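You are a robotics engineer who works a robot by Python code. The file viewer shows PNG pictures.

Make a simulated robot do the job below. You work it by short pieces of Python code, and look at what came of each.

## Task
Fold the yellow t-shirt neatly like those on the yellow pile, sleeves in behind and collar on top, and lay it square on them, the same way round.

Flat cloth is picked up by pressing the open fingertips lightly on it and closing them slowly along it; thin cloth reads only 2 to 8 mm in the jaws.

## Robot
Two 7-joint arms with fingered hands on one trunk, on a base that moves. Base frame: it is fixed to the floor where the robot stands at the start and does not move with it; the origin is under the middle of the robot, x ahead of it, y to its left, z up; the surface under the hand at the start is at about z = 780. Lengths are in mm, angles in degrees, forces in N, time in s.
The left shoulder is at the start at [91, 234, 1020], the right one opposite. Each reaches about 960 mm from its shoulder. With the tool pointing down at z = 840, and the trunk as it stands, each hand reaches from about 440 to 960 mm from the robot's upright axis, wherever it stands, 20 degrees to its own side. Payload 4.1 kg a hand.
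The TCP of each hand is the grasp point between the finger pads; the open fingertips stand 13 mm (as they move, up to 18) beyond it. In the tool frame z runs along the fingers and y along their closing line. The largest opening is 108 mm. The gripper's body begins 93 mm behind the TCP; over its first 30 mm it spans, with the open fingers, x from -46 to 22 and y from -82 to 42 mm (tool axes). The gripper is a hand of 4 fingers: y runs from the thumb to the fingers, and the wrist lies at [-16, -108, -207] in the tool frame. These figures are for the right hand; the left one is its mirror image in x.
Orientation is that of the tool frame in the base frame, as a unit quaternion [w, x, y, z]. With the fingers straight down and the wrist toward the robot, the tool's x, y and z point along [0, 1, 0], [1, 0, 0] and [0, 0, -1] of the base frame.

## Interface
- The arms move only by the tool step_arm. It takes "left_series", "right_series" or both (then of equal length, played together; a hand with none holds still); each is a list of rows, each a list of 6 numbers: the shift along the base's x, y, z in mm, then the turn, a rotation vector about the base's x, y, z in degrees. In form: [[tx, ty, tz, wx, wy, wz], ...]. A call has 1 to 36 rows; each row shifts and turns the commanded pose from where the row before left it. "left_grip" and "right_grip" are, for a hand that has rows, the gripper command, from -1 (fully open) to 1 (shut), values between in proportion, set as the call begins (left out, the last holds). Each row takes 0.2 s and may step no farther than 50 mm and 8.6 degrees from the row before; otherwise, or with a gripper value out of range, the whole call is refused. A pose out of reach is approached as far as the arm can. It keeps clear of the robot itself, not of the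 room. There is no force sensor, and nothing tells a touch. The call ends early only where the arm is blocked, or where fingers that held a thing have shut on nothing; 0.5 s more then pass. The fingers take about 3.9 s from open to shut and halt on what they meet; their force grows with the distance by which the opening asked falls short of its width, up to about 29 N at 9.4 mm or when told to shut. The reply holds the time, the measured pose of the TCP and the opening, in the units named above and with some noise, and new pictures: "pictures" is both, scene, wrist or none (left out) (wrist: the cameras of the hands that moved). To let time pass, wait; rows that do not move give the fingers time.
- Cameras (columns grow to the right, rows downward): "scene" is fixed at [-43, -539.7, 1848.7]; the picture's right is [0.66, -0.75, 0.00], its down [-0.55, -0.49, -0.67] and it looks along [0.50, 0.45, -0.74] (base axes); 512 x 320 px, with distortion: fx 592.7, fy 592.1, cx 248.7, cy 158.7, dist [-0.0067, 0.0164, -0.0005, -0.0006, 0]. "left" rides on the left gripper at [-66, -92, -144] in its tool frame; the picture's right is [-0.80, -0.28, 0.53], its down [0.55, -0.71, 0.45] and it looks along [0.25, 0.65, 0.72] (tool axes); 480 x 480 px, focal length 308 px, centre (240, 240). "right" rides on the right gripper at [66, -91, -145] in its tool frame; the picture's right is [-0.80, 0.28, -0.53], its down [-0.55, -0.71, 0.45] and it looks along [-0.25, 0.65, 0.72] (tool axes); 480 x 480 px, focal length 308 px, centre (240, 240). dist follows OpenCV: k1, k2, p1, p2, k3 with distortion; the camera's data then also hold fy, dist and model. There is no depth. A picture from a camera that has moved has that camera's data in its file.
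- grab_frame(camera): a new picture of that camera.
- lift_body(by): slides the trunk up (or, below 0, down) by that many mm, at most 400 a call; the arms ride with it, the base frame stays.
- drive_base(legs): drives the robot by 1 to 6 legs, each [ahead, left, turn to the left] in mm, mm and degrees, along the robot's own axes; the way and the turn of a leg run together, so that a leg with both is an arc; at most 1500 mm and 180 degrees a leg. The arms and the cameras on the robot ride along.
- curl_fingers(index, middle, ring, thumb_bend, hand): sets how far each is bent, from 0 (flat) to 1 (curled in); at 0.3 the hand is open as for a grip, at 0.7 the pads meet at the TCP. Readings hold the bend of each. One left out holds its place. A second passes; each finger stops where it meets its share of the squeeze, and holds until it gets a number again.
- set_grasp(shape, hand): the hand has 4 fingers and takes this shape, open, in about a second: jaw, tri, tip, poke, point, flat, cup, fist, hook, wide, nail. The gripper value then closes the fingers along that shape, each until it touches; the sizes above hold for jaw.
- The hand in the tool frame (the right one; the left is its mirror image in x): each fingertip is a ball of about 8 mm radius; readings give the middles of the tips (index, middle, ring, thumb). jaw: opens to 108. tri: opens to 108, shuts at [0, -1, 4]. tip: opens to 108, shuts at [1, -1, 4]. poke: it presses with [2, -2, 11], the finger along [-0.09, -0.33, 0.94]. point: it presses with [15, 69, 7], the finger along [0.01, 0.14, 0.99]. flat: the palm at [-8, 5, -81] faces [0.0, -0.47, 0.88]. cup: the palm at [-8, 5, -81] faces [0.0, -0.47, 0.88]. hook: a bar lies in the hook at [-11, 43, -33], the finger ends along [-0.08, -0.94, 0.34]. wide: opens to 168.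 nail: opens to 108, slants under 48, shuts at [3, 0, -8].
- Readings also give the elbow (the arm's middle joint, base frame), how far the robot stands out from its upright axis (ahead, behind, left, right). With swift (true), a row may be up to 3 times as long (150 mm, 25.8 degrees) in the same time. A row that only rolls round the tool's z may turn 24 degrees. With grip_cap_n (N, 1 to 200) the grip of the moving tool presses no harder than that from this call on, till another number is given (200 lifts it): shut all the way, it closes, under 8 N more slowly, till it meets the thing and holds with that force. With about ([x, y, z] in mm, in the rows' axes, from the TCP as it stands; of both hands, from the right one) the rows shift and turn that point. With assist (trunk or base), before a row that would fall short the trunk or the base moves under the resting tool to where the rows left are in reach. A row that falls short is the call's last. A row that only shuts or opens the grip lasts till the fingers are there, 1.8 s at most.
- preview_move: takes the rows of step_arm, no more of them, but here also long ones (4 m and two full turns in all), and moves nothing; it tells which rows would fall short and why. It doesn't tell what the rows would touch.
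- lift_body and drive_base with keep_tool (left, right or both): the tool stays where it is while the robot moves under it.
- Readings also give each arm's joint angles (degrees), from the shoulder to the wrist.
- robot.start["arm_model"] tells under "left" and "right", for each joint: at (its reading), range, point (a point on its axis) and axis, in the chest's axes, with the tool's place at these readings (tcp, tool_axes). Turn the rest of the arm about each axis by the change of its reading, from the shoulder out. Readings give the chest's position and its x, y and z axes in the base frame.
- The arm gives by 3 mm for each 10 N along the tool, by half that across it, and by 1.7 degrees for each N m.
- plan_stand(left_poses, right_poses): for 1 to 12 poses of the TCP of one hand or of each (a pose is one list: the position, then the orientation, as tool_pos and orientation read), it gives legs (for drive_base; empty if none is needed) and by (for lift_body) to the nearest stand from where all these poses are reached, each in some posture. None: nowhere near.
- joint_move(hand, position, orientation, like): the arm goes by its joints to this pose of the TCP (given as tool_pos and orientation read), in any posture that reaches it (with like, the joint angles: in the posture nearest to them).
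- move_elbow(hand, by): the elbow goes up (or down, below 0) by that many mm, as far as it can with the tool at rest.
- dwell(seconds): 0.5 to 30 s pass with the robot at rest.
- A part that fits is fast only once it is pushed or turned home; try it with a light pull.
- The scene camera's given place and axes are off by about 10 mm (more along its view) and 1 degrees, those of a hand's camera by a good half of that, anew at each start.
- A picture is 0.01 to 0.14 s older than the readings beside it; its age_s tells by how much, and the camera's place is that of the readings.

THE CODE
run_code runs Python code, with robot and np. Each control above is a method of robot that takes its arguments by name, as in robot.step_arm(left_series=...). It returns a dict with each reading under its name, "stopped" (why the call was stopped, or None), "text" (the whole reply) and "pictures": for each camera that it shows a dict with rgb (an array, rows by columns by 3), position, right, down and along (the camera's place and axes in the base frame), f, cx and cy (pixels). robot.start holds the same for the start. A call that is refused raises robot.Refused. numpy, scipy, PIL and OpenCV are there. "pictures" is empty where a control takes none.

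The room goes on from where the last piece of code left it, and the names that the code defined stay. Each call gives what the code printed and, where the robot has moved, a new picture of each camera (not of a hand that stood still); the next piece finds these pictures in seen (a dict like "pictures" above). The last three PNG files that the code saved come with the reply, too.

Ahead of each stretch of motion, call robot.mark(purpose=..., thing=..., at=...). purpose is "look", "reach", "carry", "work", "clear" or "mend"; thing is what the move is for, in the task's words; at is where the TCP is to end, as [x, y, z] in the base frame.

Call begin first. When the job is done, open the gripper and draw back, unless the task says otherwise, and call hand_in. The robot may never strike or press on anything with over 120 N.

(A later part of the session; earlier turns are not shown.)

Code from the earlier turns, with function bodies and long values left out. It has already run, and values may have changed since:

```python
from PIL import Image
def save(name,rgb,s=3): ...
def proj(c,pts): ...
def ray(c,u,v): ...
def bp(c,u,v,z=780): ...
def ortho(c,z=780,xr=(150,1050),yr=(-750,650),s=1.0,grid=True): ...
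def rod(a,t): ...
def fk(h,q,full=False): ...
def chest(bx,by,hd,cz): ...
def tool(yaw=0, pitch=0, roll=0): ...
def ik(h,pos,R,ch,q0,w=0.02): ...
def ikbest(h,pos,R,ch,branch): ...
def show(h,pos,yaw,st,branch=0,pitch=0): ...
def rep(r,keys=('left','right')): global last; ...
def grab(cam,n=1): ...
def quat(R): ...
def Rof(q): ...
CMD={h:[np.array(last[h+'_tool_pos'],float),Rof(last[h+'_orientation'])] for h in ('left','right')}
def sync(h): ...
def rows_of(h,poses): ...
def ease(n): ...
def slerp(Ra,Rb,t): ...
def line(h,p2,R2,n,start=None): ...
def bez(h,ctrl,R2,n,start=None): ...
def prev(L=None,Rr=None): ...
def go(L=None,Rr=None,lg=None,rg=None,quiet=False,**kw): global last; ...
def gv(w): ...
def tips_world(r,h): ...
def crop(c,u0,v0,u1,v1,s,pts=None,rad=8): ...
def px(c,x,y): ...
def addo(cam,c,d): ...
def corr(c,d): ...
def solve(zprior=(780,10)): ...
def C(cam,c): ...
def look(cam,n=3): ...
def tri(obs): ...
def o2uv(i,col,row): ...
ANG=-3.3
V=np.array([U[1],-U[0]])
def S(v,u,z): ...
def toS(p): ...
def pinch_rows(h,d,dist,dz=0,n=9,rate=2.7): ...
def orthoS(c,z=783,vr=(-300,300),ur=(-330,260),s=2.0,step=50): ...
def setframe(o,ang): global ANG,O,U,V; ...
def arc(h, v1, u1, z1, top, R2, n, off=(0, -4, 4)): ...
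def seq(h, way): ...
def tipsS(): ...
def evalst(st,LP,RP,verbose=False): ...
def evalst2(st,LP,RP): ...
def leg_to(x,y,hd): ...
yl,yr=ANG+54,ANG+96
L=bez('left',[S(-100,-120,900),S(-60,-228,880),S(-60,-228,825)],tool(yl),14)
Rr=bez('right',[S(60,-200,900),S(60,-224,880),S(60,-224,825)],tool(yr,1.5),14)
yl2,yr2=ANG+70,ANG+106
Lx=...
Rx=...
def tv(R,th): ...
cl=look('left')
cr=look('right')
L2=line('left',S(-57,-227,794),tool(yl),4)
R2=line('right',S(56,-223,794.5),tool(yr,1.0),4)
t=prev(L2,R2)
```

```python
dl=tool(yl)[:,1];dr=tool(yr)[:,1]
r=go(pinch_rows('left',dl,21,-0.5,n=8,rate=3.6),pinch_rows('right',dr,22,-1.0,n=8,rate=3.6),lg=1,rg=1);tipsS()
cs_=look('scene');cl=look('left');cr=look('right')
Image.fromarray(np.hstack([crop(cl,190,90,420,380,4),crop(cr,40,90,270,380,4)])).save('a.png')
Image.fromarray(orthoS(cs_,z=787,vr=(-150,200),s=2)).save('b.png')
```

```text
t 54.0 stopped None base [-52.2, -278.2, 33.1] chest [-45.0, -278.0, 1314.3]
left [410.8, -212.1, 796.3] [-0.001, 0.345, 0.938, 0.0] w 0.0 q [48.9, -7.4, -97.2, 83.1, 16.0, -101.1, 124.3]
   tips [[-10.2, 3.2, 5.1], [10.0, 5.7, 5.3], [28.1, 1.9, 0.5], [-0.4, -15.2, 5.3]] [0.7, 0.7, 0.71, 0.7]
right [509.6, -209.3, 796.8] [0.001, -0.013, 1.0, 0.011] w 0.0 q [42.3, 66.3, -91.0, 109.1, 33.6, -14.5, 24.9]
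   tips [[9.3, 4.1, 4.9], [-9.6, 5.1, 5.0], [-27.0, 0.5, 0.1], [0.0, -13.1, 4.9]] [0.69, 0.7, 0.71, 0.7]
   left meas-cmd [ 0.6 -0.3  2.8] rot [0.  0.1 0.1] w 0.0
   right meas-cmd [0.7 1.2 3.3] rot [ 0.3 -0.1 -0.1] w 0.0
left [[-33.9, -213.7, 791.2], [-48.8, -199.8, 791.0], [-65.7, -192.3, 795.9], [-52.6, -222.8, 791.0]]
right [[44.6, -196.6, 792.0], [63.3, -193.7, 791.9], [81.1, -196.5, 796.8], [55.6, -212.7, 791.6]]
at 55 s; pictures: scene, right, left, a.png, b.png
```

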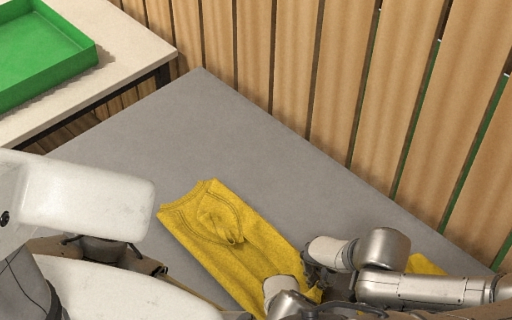

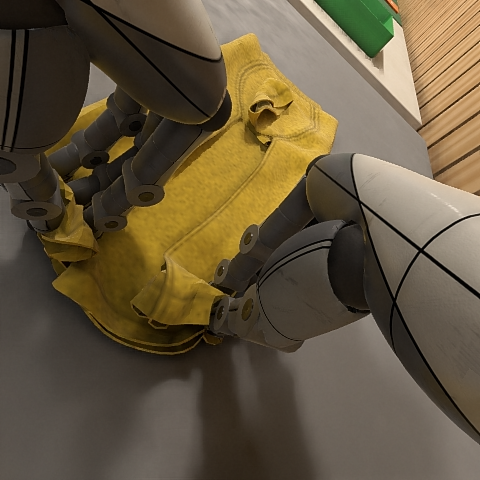

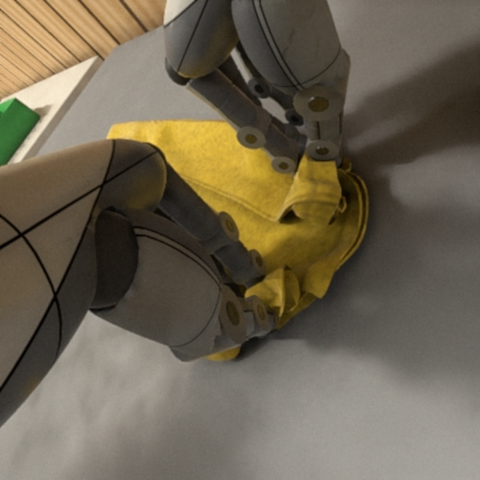

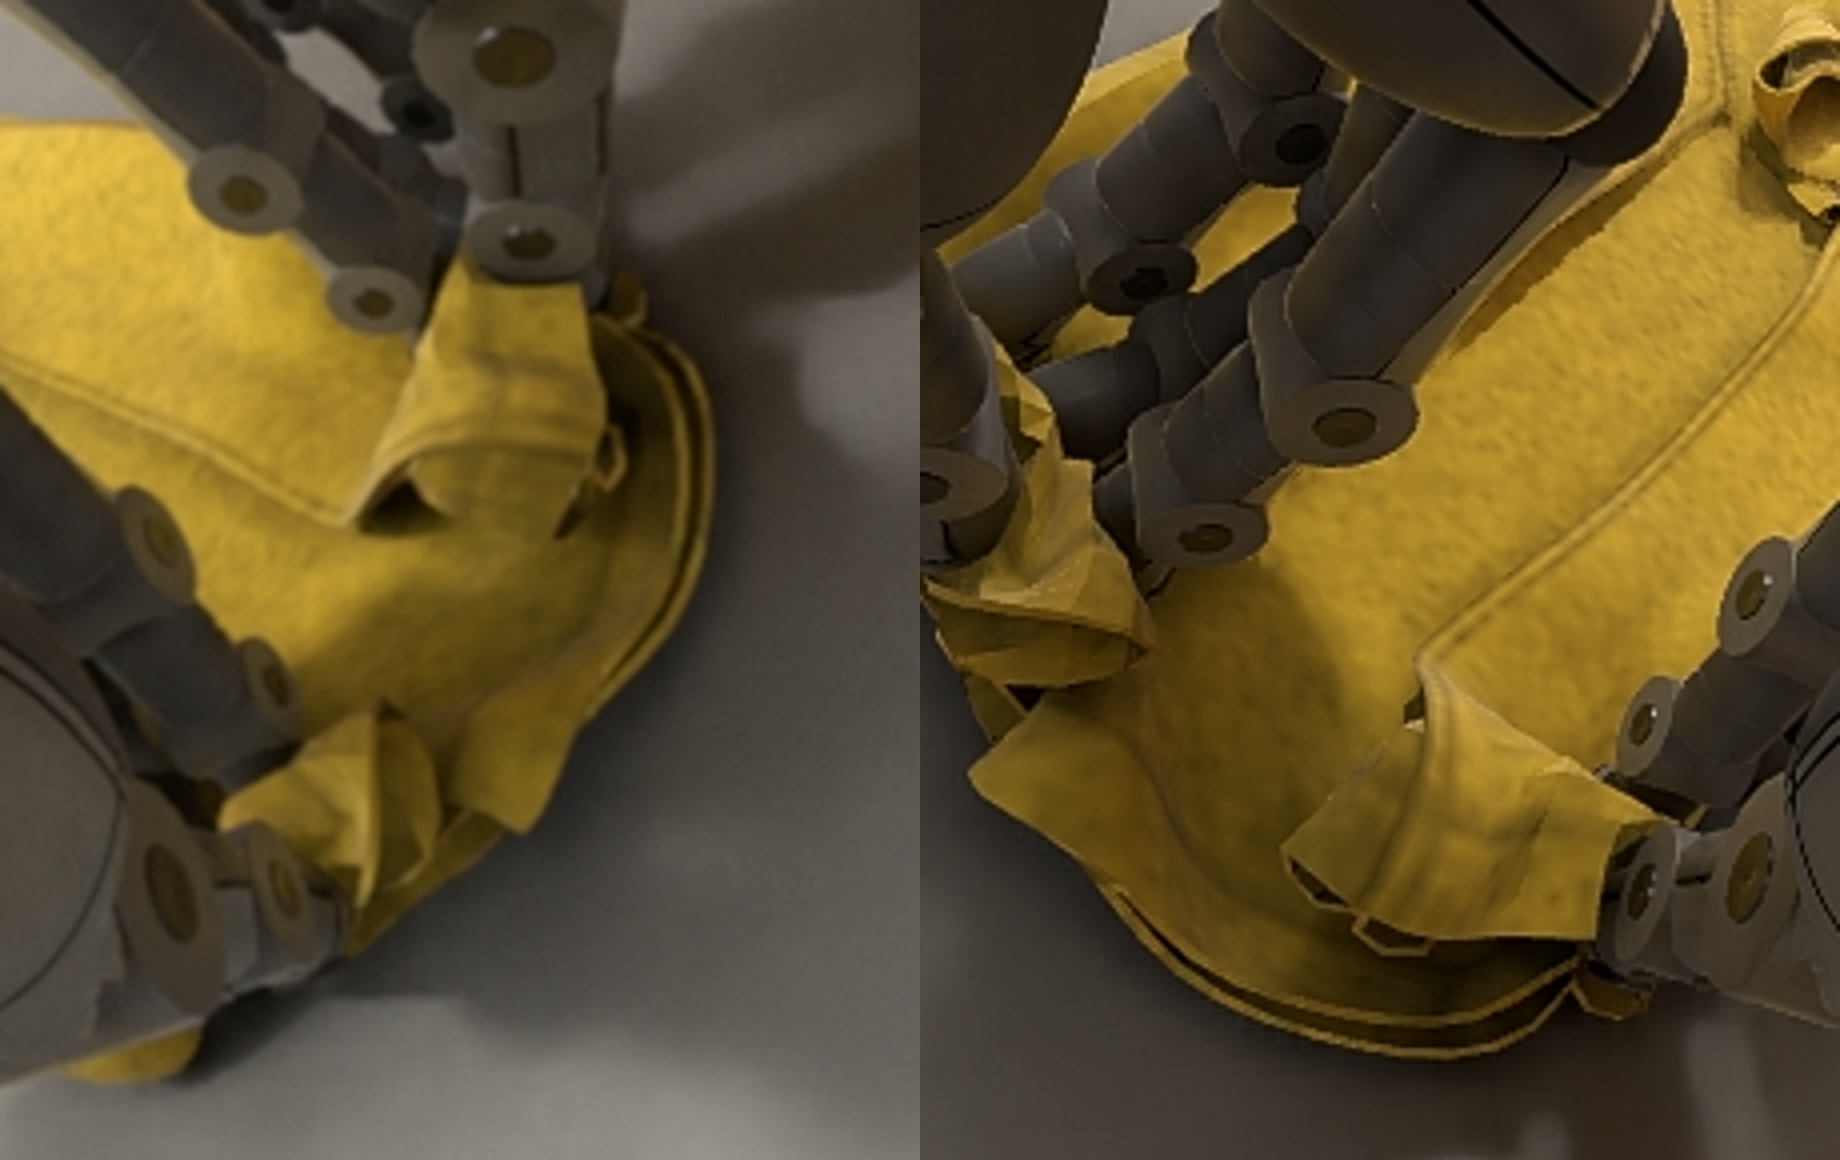

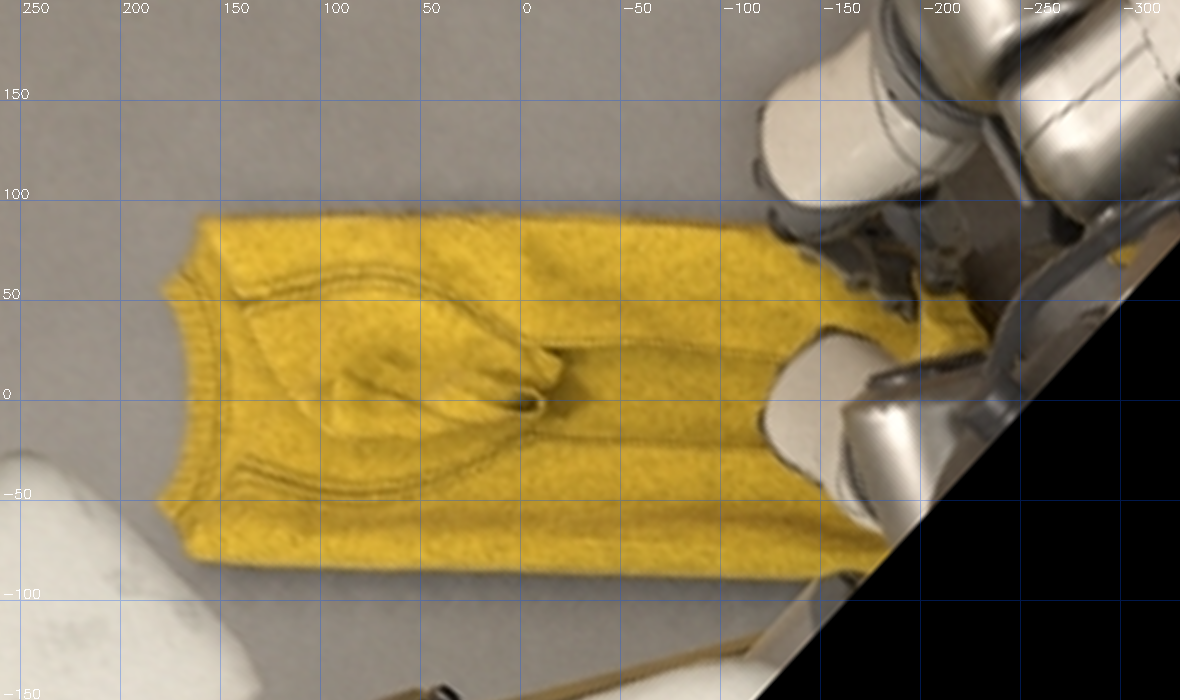

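```python
RLe=tv(tool(ANG+58),-25);RRe=tv(tool(ANG+104),-25)
AL=arc('left',-52,95,815,932,RLe,22,(0,-5,4));AR=arc('right',58,98,815,932,RRe,22,(0,-4,4))
t=prev(AL,AR)
if 'every row' in t:
    robot.mark(purpose='work',thing='fold the hem of the yellow t-shirt up to its shoulders',at=[float(a) for a in AL[-1][0]])
    r=go(AL[:14],AR[:14])
    cs_=look('scene');save('a.png',cs_['rgb'][120:,110:400],4)
    Image.fromarray(orthoS(cs_,z=787,vr=(-150,200),s=2)).save('b.png')
```

```text
left_series 22 max step 25.8 1.4
right_series 22 max step 25.4 1.5
every row is in reach
left fingertips at the last pose, as now bent (base frame): [[439.0, 94.0, 812.0], [423.0, 105.0, 809.0], [407.0, 113.0, 809.0], [424.0, 87.0, 817.0]]
right fingertips at the last pose, as now bent (base frame): [[527.0, 92.0, 812.0], [544.0, 96.0, 809.0], [563.0, 97.0, 812.0], [537.0, 80.0, 816.0]]
t 58.7 stopped None base [-52.2, -278.2, 33.1] chest [-43.4, -275.0, 1314.0]
left [424.2, 15.7, 922.9] [0.033, 0.321, 0.936, -0.14] w 0.0 q [58.2, 30.5, -79.1, 113.0, 36.4, -88.4, 115.9]
   tips [[-8.3, 5.4, 5.0], [11.1, 6.2, 3.8], [27.6, 1.3, 0.6], [-0.8, -10.0, 4.2]] [0.69, 0.71, 0.71, 0.7]
right [528.9, 12.4, 922.3] [-0.025, -0.061, 0.988, -0.14] w 0.0 q [83.8, 39.9, -102.6, 93.1, 91.0, -37.8, 5.9]
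   tips [[9.3, 4.9, 5.1], [-9.6, 4.6, 4.9], [-27.0, 0.5, 0.1], [1.0, -8.7, 4.6]] [0.68, 0.71, 0.71, 0.7]
   left meas-cmd [-0.3 -0.3 -0.1] rot [ 0.2  0.1 -0.1] w 0.0
   right meas-cmd [ 0.1  0.1 -0.8] rot [0.1 0.2 0.2] w 0.0
at 59 s; pictures: scene, right, left, a.png, b.png
```

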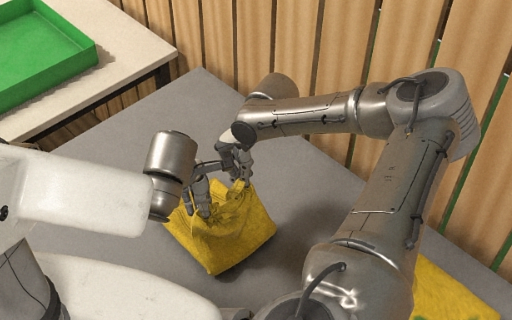

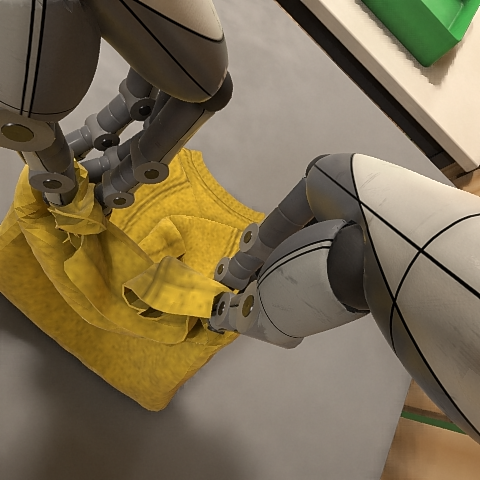

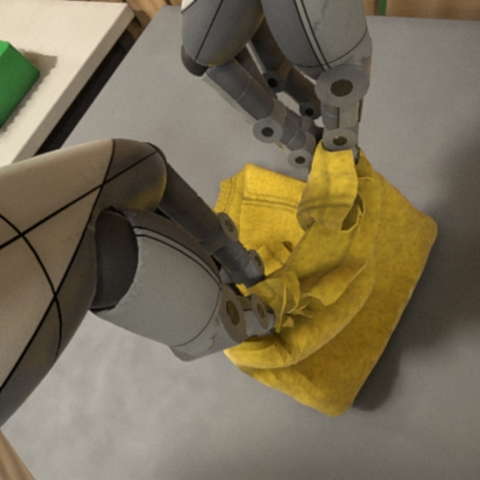

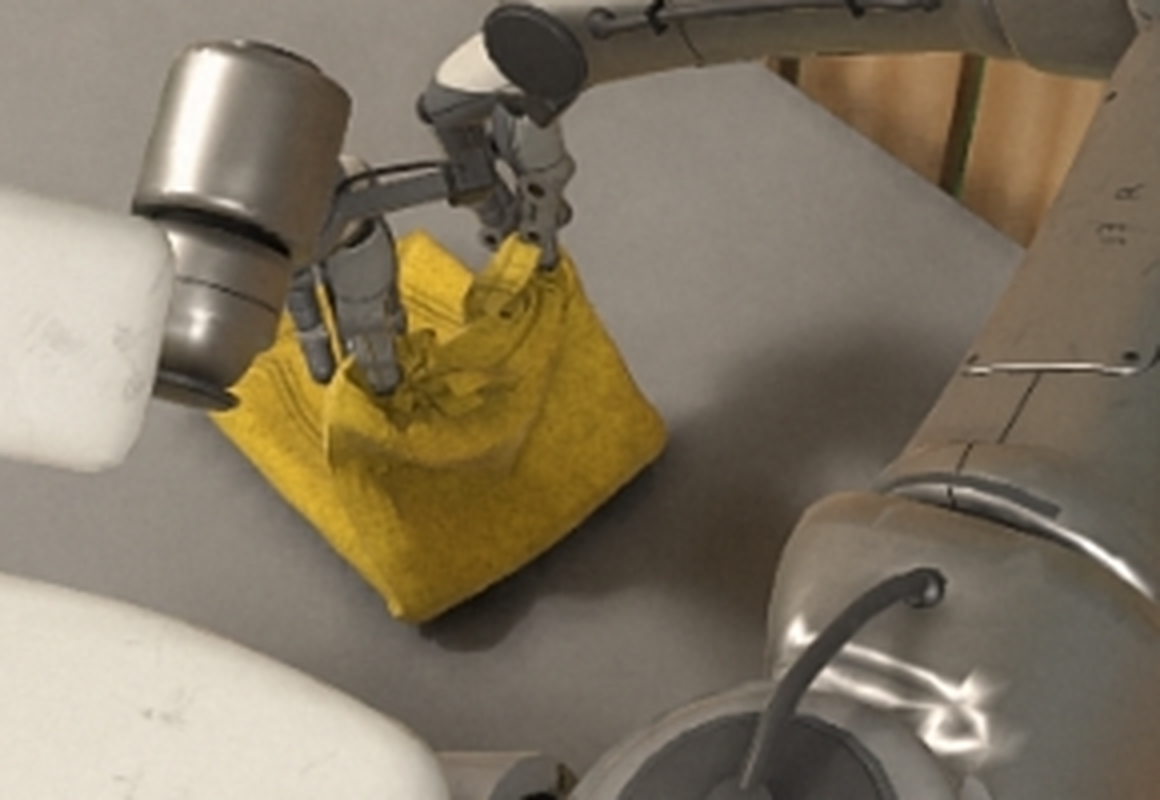

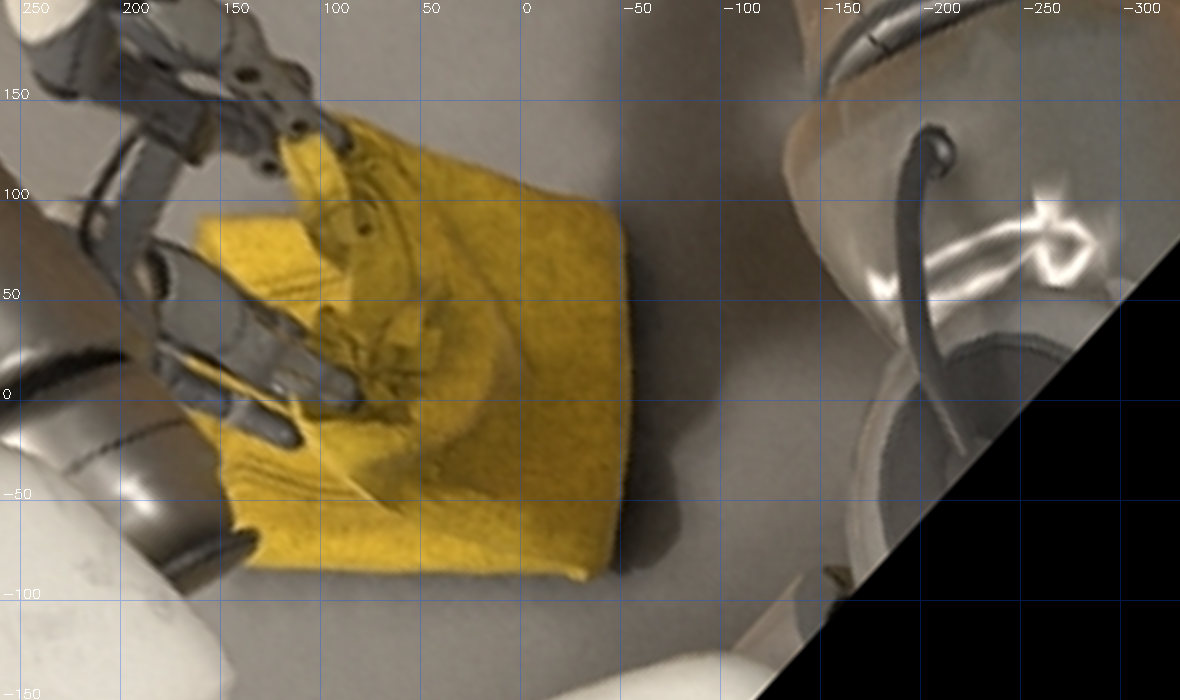

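```python
r=go(AL[14:],AR[14:])
cs_=look('scene');cl=look('left');cr=look('right')
save('a.png',cs_['rgb'][150:300,130:330],6)
Image.fromarray(np.hstack([orthoS(c,z=792,vr=(-130,140),ur=(-90,220),s=2) for c in (cs_,cl,cr)])).save('b.png')
```

```text
t 61.6 stopped None base [-52.2, -278.2, 33.1] chest [-43.7, -274.1, 1314.5]
left [430.0, 97.7, 816.2] [0.049, 0.307, 0.927, -0.208] w 0.0 q [49.9, 34.1, -78.1, 95.9, 38.0, -65.9, 104.0]
   tips [[-8.3, 5.4, 5.0], [11.1, 6.2, 3.8], [27.6, 1.3, 0.6], [-0.8, -10.0, 4.2]] [0.69, 0.71, 0.71, 0.7]
right [537.3, 92.2, 816.6] [-0.035, -0.082, 0.973, -0.215] w 0.0 q [74.1, 10.4, -94.4, 43.2, 103.9, -53.8, -22.7]
   tips [[9.3, 4.9, 5.1], [-9.6, 4.6, 4.9], [-27.0, 0.5, 0.1], [1.0, -8.7, 4.6]] [0.68, 0.71, 0.71, 0.7]
   left meas-cmd [ 0.4 -0.5 -0.6] rot [ 0.3  0.2 -0.2] w 0.0
   right meas-cmd [ 1.4 -0.4 -0.4] rot [-0.1  0.   0.1] w 0.0
at 62 s; pictures: scene, right, left, a.png, b.png
```

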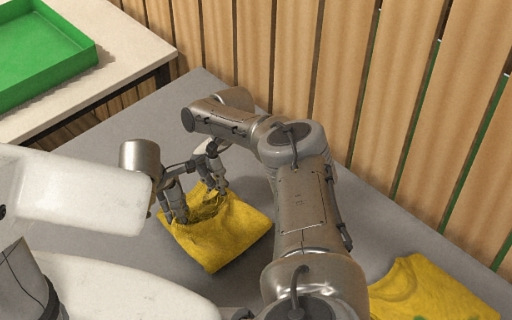

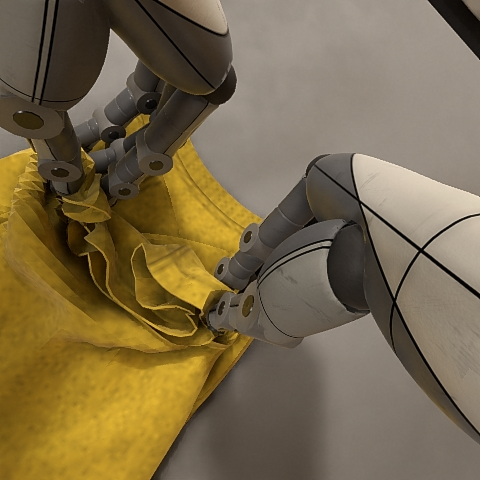

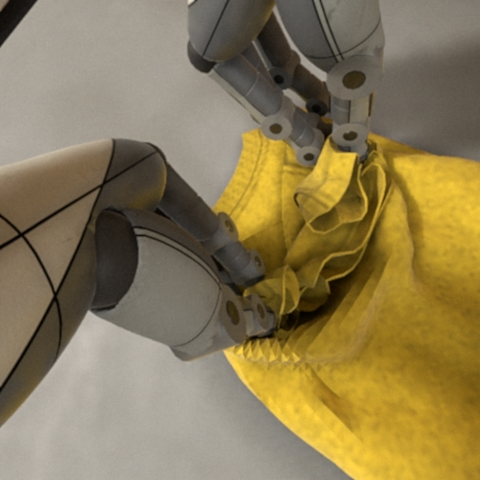

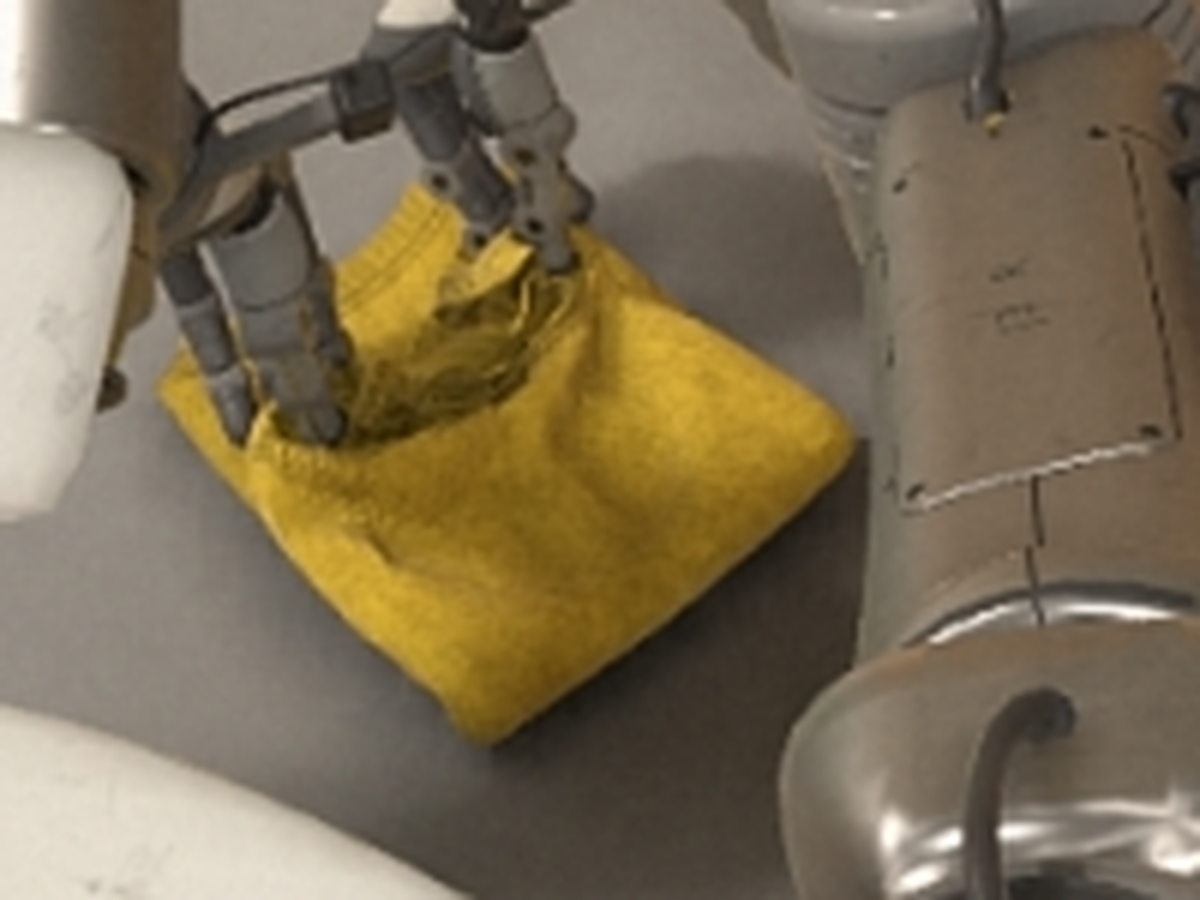

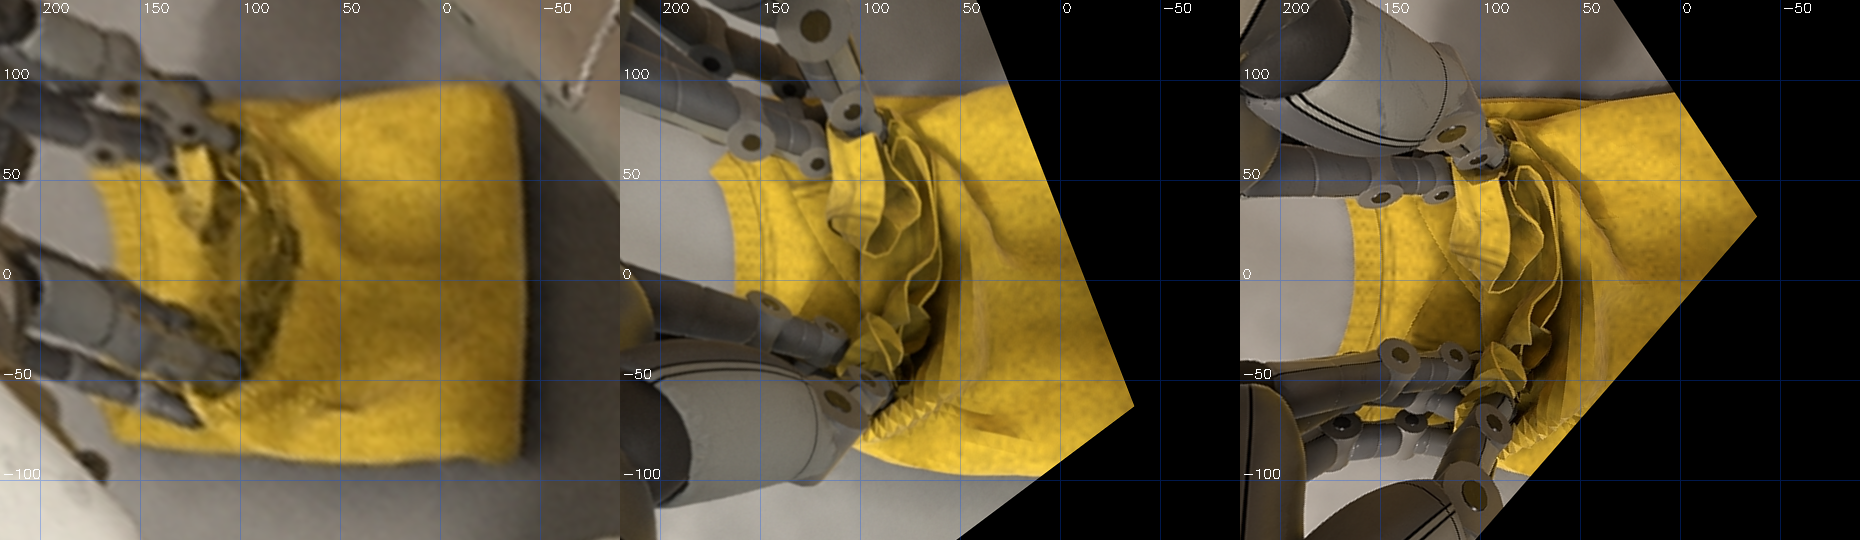

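```python
print(toS(CMD['left'][0]),CMD['left'][0][2],toS(CMD['right'][0]),CMD['right'][0][2])
RL0=tool(ANG+66);RR0=tool(ANG+104)
L=seq('left',[(S(-50,112,818),tv(tool(ANG+60),-14),4),(S(-52,138,812),tv(tool(ANG+63),-2),3),(S(-56,182,808),tv(RL0,3),4),(S(-57,195,830),RL0,2),(S(-62,170,890),RL0,3)])
Rr=seq('right',[(S(58,114,818),tv(RR0,-14),4),(S(59,140,812),tv(RR0,-2),3),(S(61,184,808),tv(RR0,3),4),(S(62,197,830),RR0,2),(S(66,170,890),RR0,3)])
t=prev(L,Rr)
if 'every row' in t:
    robot.mark(purpose='work',thing='stroke the hem of the yellow t-shirt flat',at=[float(a) for a in L[-1][0]])
    r=go(L,Rr,lg=gv(28),rg=gv(28))
    cs_=look('scene');cl=look('left');cr=look('right')
    save('a.png',cs_['rgb'][150:300,130:330],6)
    Image.fromarray(np.hstack([orthoS(c,z=800,vr=(-130,140),ur=(-90,220),s=2) for c in (cs_,cl,cr)])).save('b.png')
```

```text
[-49.4 100.5] 816.8332280867959 [ 57.  103.2] 816.9849723752939
left_series 16 max step 21.7 4.1
right_series 16 max step 22.0 4.0
every row is in reach
left fingertips at the last pose, as now bent (base frame): [[432.0, 169.0, 885.0], [415.0, 177.0, 886.0], [398.0, 182.0, 889.0], [419.0, 158.0, 886.0]]
right fingertips at the last pose, as now bent (base frame): [[541.0, 161.0, 885.0], [560.0, 164.0, 885.0], [577.0, 163.0, 889.0], [551.0, 150.0, 885.0]]
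t 65.6 stopped None base [-52.2, -278.2, 33.1] chest [-43.5, -273.7, 1314.6]
left [422.6, 167.9, 889.8] [-0.001, 0.245, 0.969, -0.001] w 27.5 q [56.2, 35.8, -82.2, 103.2, 25.9, -90.4, 113.5]
   tips [[-9.5, 22.2, 3.6], [10.1, 21.8, 4.4], [28.4, 22.0, -0.3], [0.9, -22.4, 2.9]] [0.59, 0.59, 0.59, 0.6]
right [551.1, 157.4, 889.9] [-0.001, -0.083, 0.997, 0.0] w 27.9 q [76.5, 23.1, -92.4, 64.4, 99.8, -29.8, -17.0]
   tips [[8.6, 21.9, 4.7], [-10.4, 22.3, 4.6], [-26.7, 21.7, 0.5], [-1.8, -22.1, 3.0]] [0.6, 0.59, 0.6, 0.6]
   left meas-cmd [ 0.2 -0.5 -0.2] rot [-0.1  0.1  0.1] w 27.5
   right meas-cmd [ 1.1 -1.1 -0.1] rot [-0.   0.1 -0. ] w 27.9
at 66 s; pictures: scene, right, left, a.png, b.png
```

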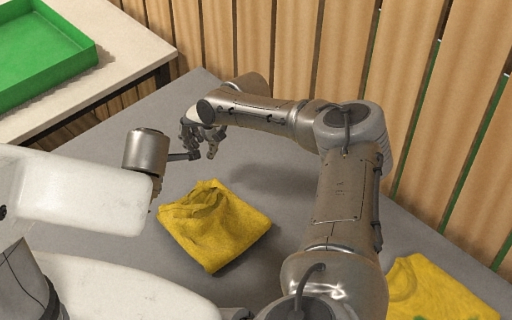

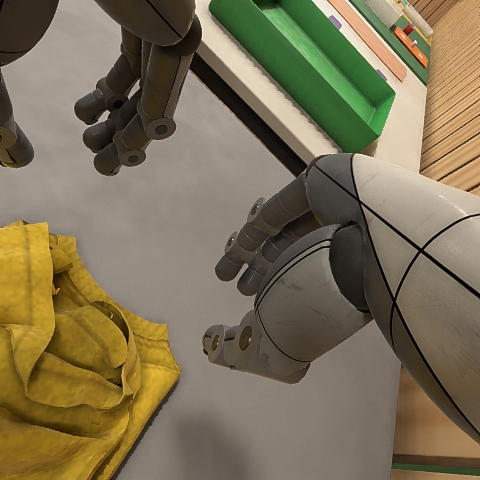

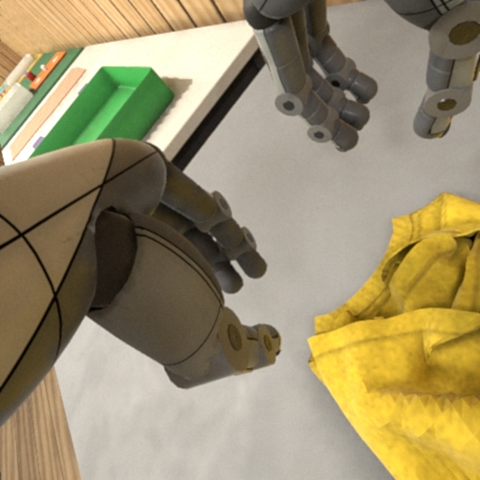

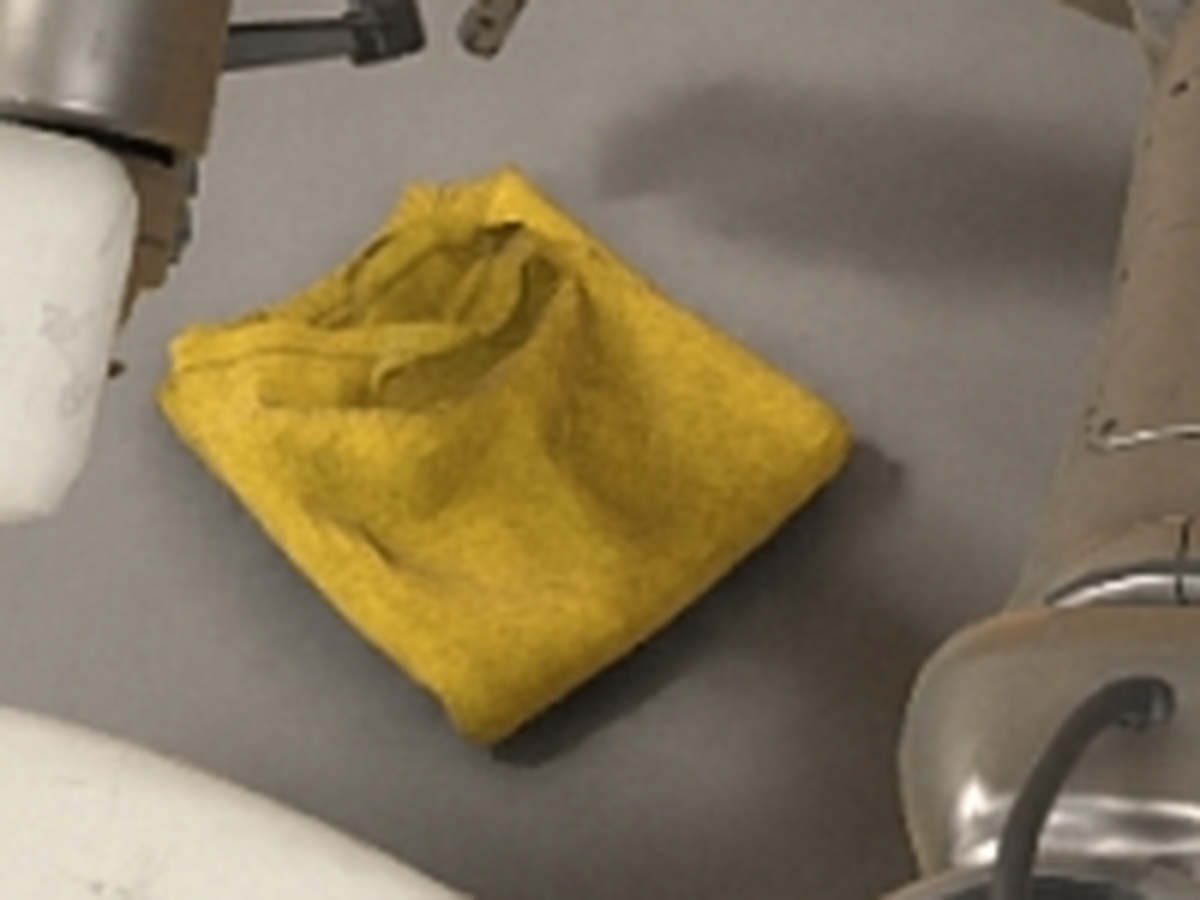

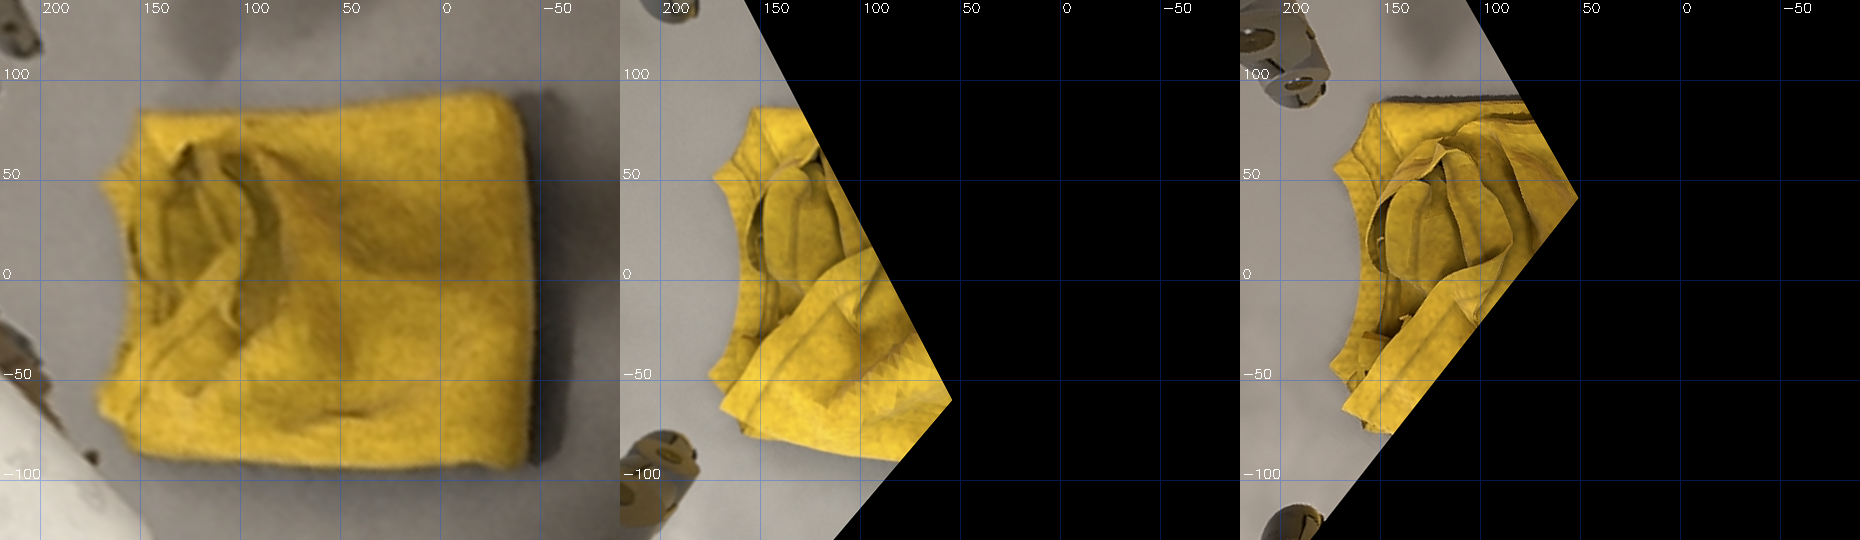

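```python
Rr=bez('right',[S(62,110,890),S(42,88,862)],RR0,5)
t=prev(None,Rr)
if 'every row' in t:
    robot.mark(purpose='mend',thing='curled hem of the yellow t-shirt',at=[float(a) for a in S(42,88,815)])
    r=go(None,Rr,rg=gv(40));tipsS()
    cr0=cr;cs_=look('scene');cl=look('left');cr=look('right')
    Image.fromarray(crop(cr,0,170,290,480,4)).save('a.png')
    Image.fromarray(np.hstack([orthoS(c,z=815,vr=(-100,110),ur=(20,190),s=3.5,step=25) for c in (cs_,cr0,cr)])).save('b.png')
```

```text
right_series 5 max step 23.2 0.0
every row is in reach
right fingertips at the last pose, as now bent (base frame): [[508.0, 98.0, 858.0], [527.0, 101.0, 857.0], [543.0, 104.0, 862.0], [525.0, 57.0, 859.0]]
t 67.0 stopped None base [-52.2, -278.2, 33.0] chest [-43.5, -274.6, 1315.3]
right [520.6, 76.4, 862.3] [-0.001, -0.083, 0.997, 0.0] w 39.4 q [74.9, 34.5, -103.1, 85.8, 75.6, -18.6, 9.1]
   tips [[9.2, 26.4, 3.7], [-10.1, 28.3, 4.2], [-27.4, 27.9, -0.4], [-2.8, -29.4, 3.4]] [0.55, 0.55, 0.55, 0.55]
   right meas-cmd [ 0.9 -2.2  0.3] rot [-0.   0.1 -0. ] w 39.4
left [[-43.9, 185.3, 886.2], [-62.0, 192.9, 885.5], [-78.6, 200.6, 890.2], [-71.6, 148.8, 887.1]]
right [[27.7, 109.3, 858.6], [46.0, 115.8, 858.1], [62.9, 119.6, 862.7], [52.9, 58.0, 858.9]]
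at 67 s; pictures: scene, right, a.png, b.png
```

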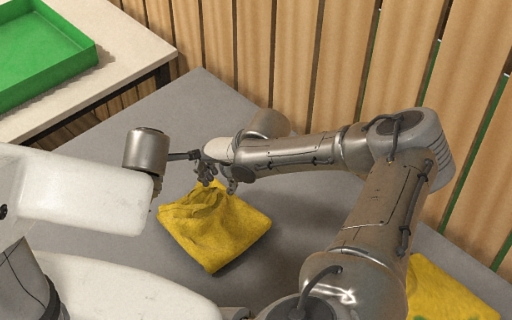

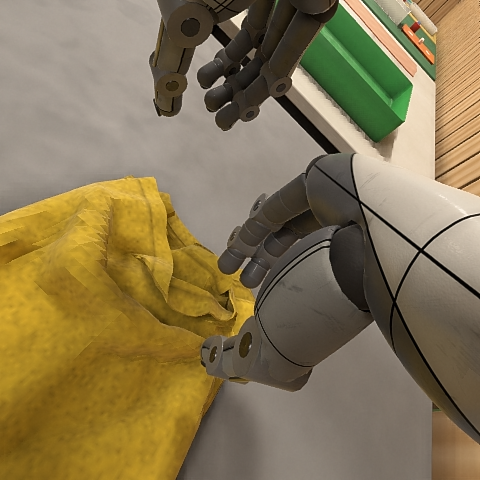

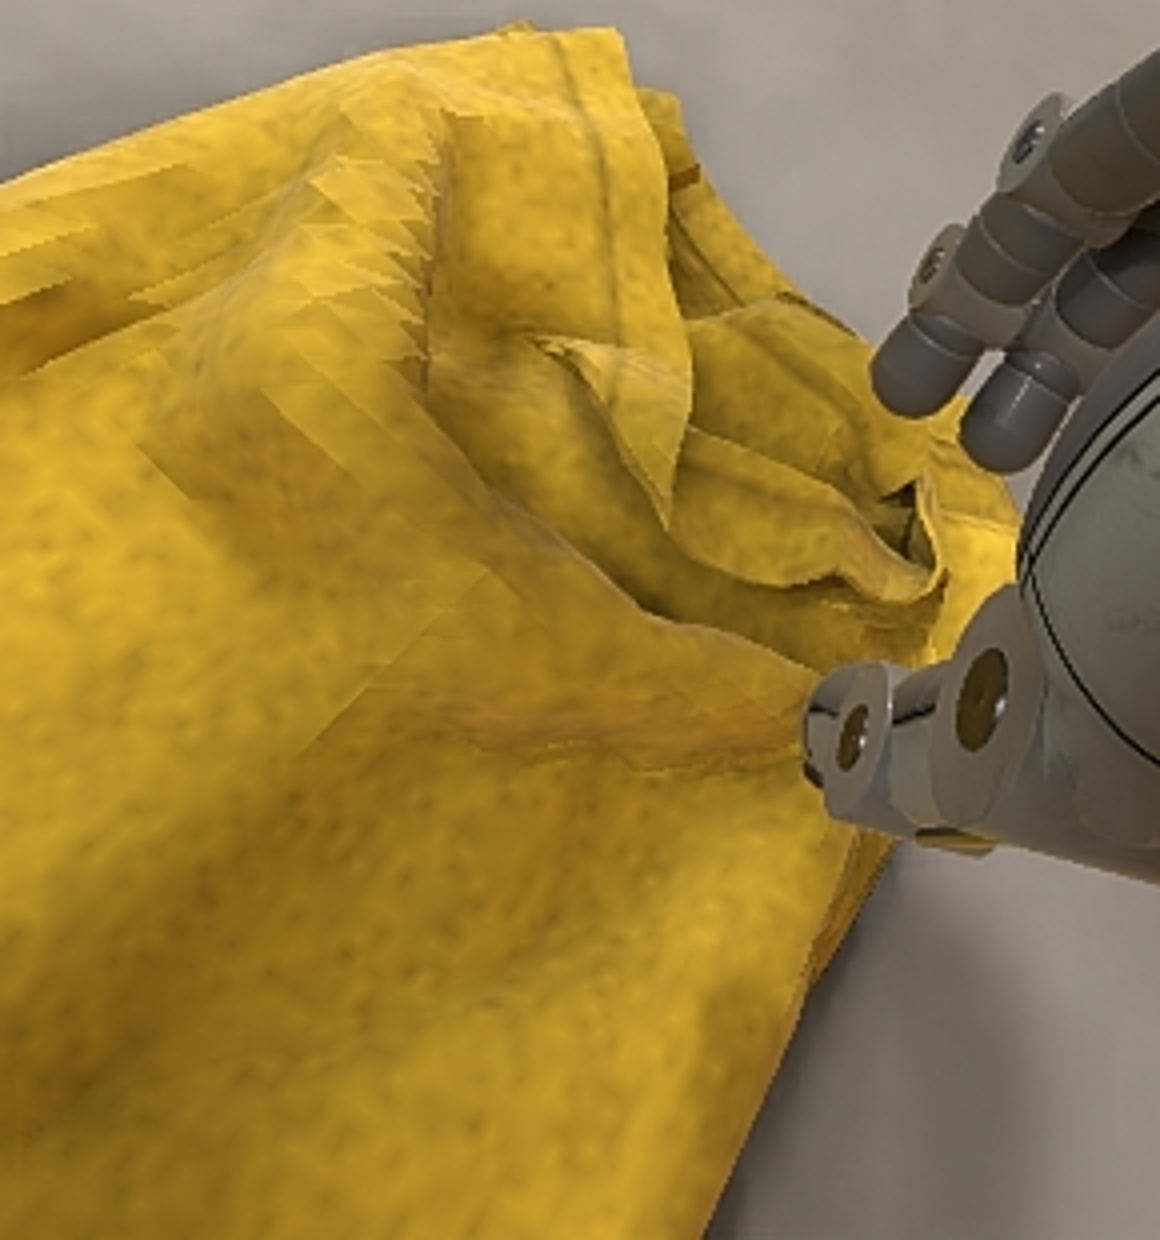

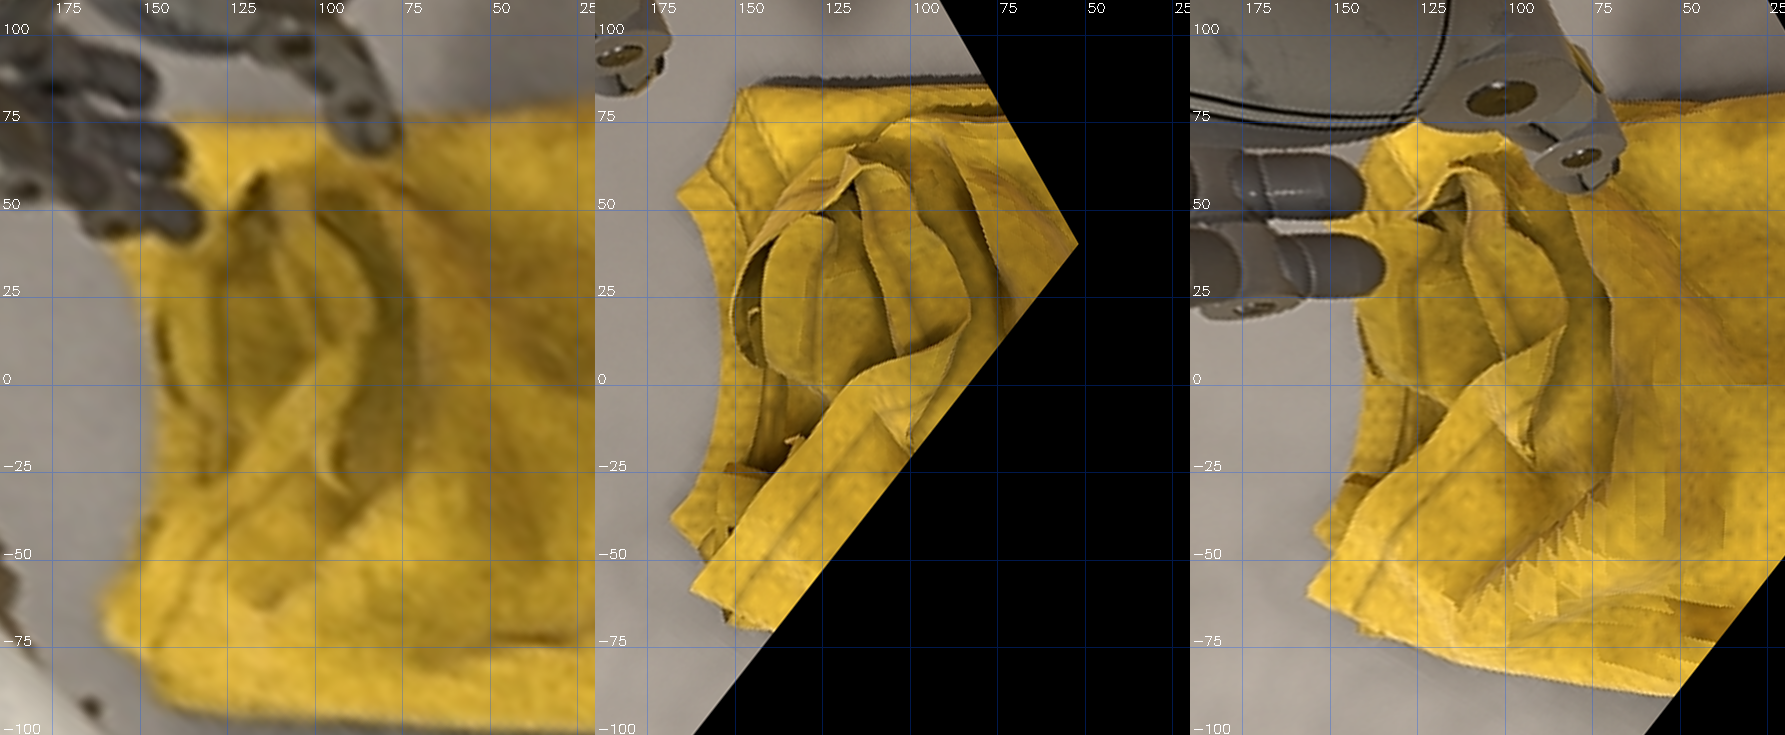

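```python
Rr=bez('right',[S(41,106,845),S(41,107,809)],RR0,5)
r=go(None,Rr,rg=gv(28),quiet=True);tipsS()
cr=look('right');a1=crop(cr,60,200,290,420,4)
r=go(None,pinch_rows('right',RR0[:,1],10,0,n=6,rate=3),rg=1,grip_cap_n=12);tipsS()
cr=look('right');a2=crop(cr,60,200,290,420,4)
Image.fromarray(np.hstack([a1,a2])).save('a.png')
```

```text
right meas-cmd [ 0.9 -0.2 -0.9] rot [-0.   0.1  0.1] w 28.2
left [[-43.9, 185.4, 886.1], [-62.0, 193.0, 885.4], [-78.6, 200.7, 890.1], [-71.6, 148.9, 887.0]]
right [[27.6, 126.0, 804.7], [46.5, 130.5, 804.3], [62.8, 135.5, 808.0], [48.2, 85.5, 804.7]]
t 71.3 stopped None base [-52.2, -278.2, 33.0] chest [-43.7, -274.2, 1313.0]
right [519.1, 107.4, 808.5] [-0.001, -0.084, 0.996, 0.0] w 0.0 q [72.2, 25.4, -103.4, 72.4, 87.2, -17.1, -3.3]
   tips [[10.4, 3.7, 4.9], [-9.5, 3.3, 5.8], [-27.0, 0.8, 0.4], [0.1, -11.9, 5.1]] [0.69, 0.7, 0.71, 0.7]
   right meas-cmd [ 0.6 -0.1 -0.5] rot [-0.   0.1  0.1] w 0.0
left [[-43.9, 185.4, 886.1], [-62.0, 193.0, 885.4], [-78.6, 200.7, 890.1], [-71.6, 148.9, 887.0]]
right [[28.2, 117.7, 803.6], [47.6, 122.2, 802.7], [65.1, 124.0, 808.0], [41.9, 105.1, 803.4]]
at 72 s; pictures: scene, right, a.png
```

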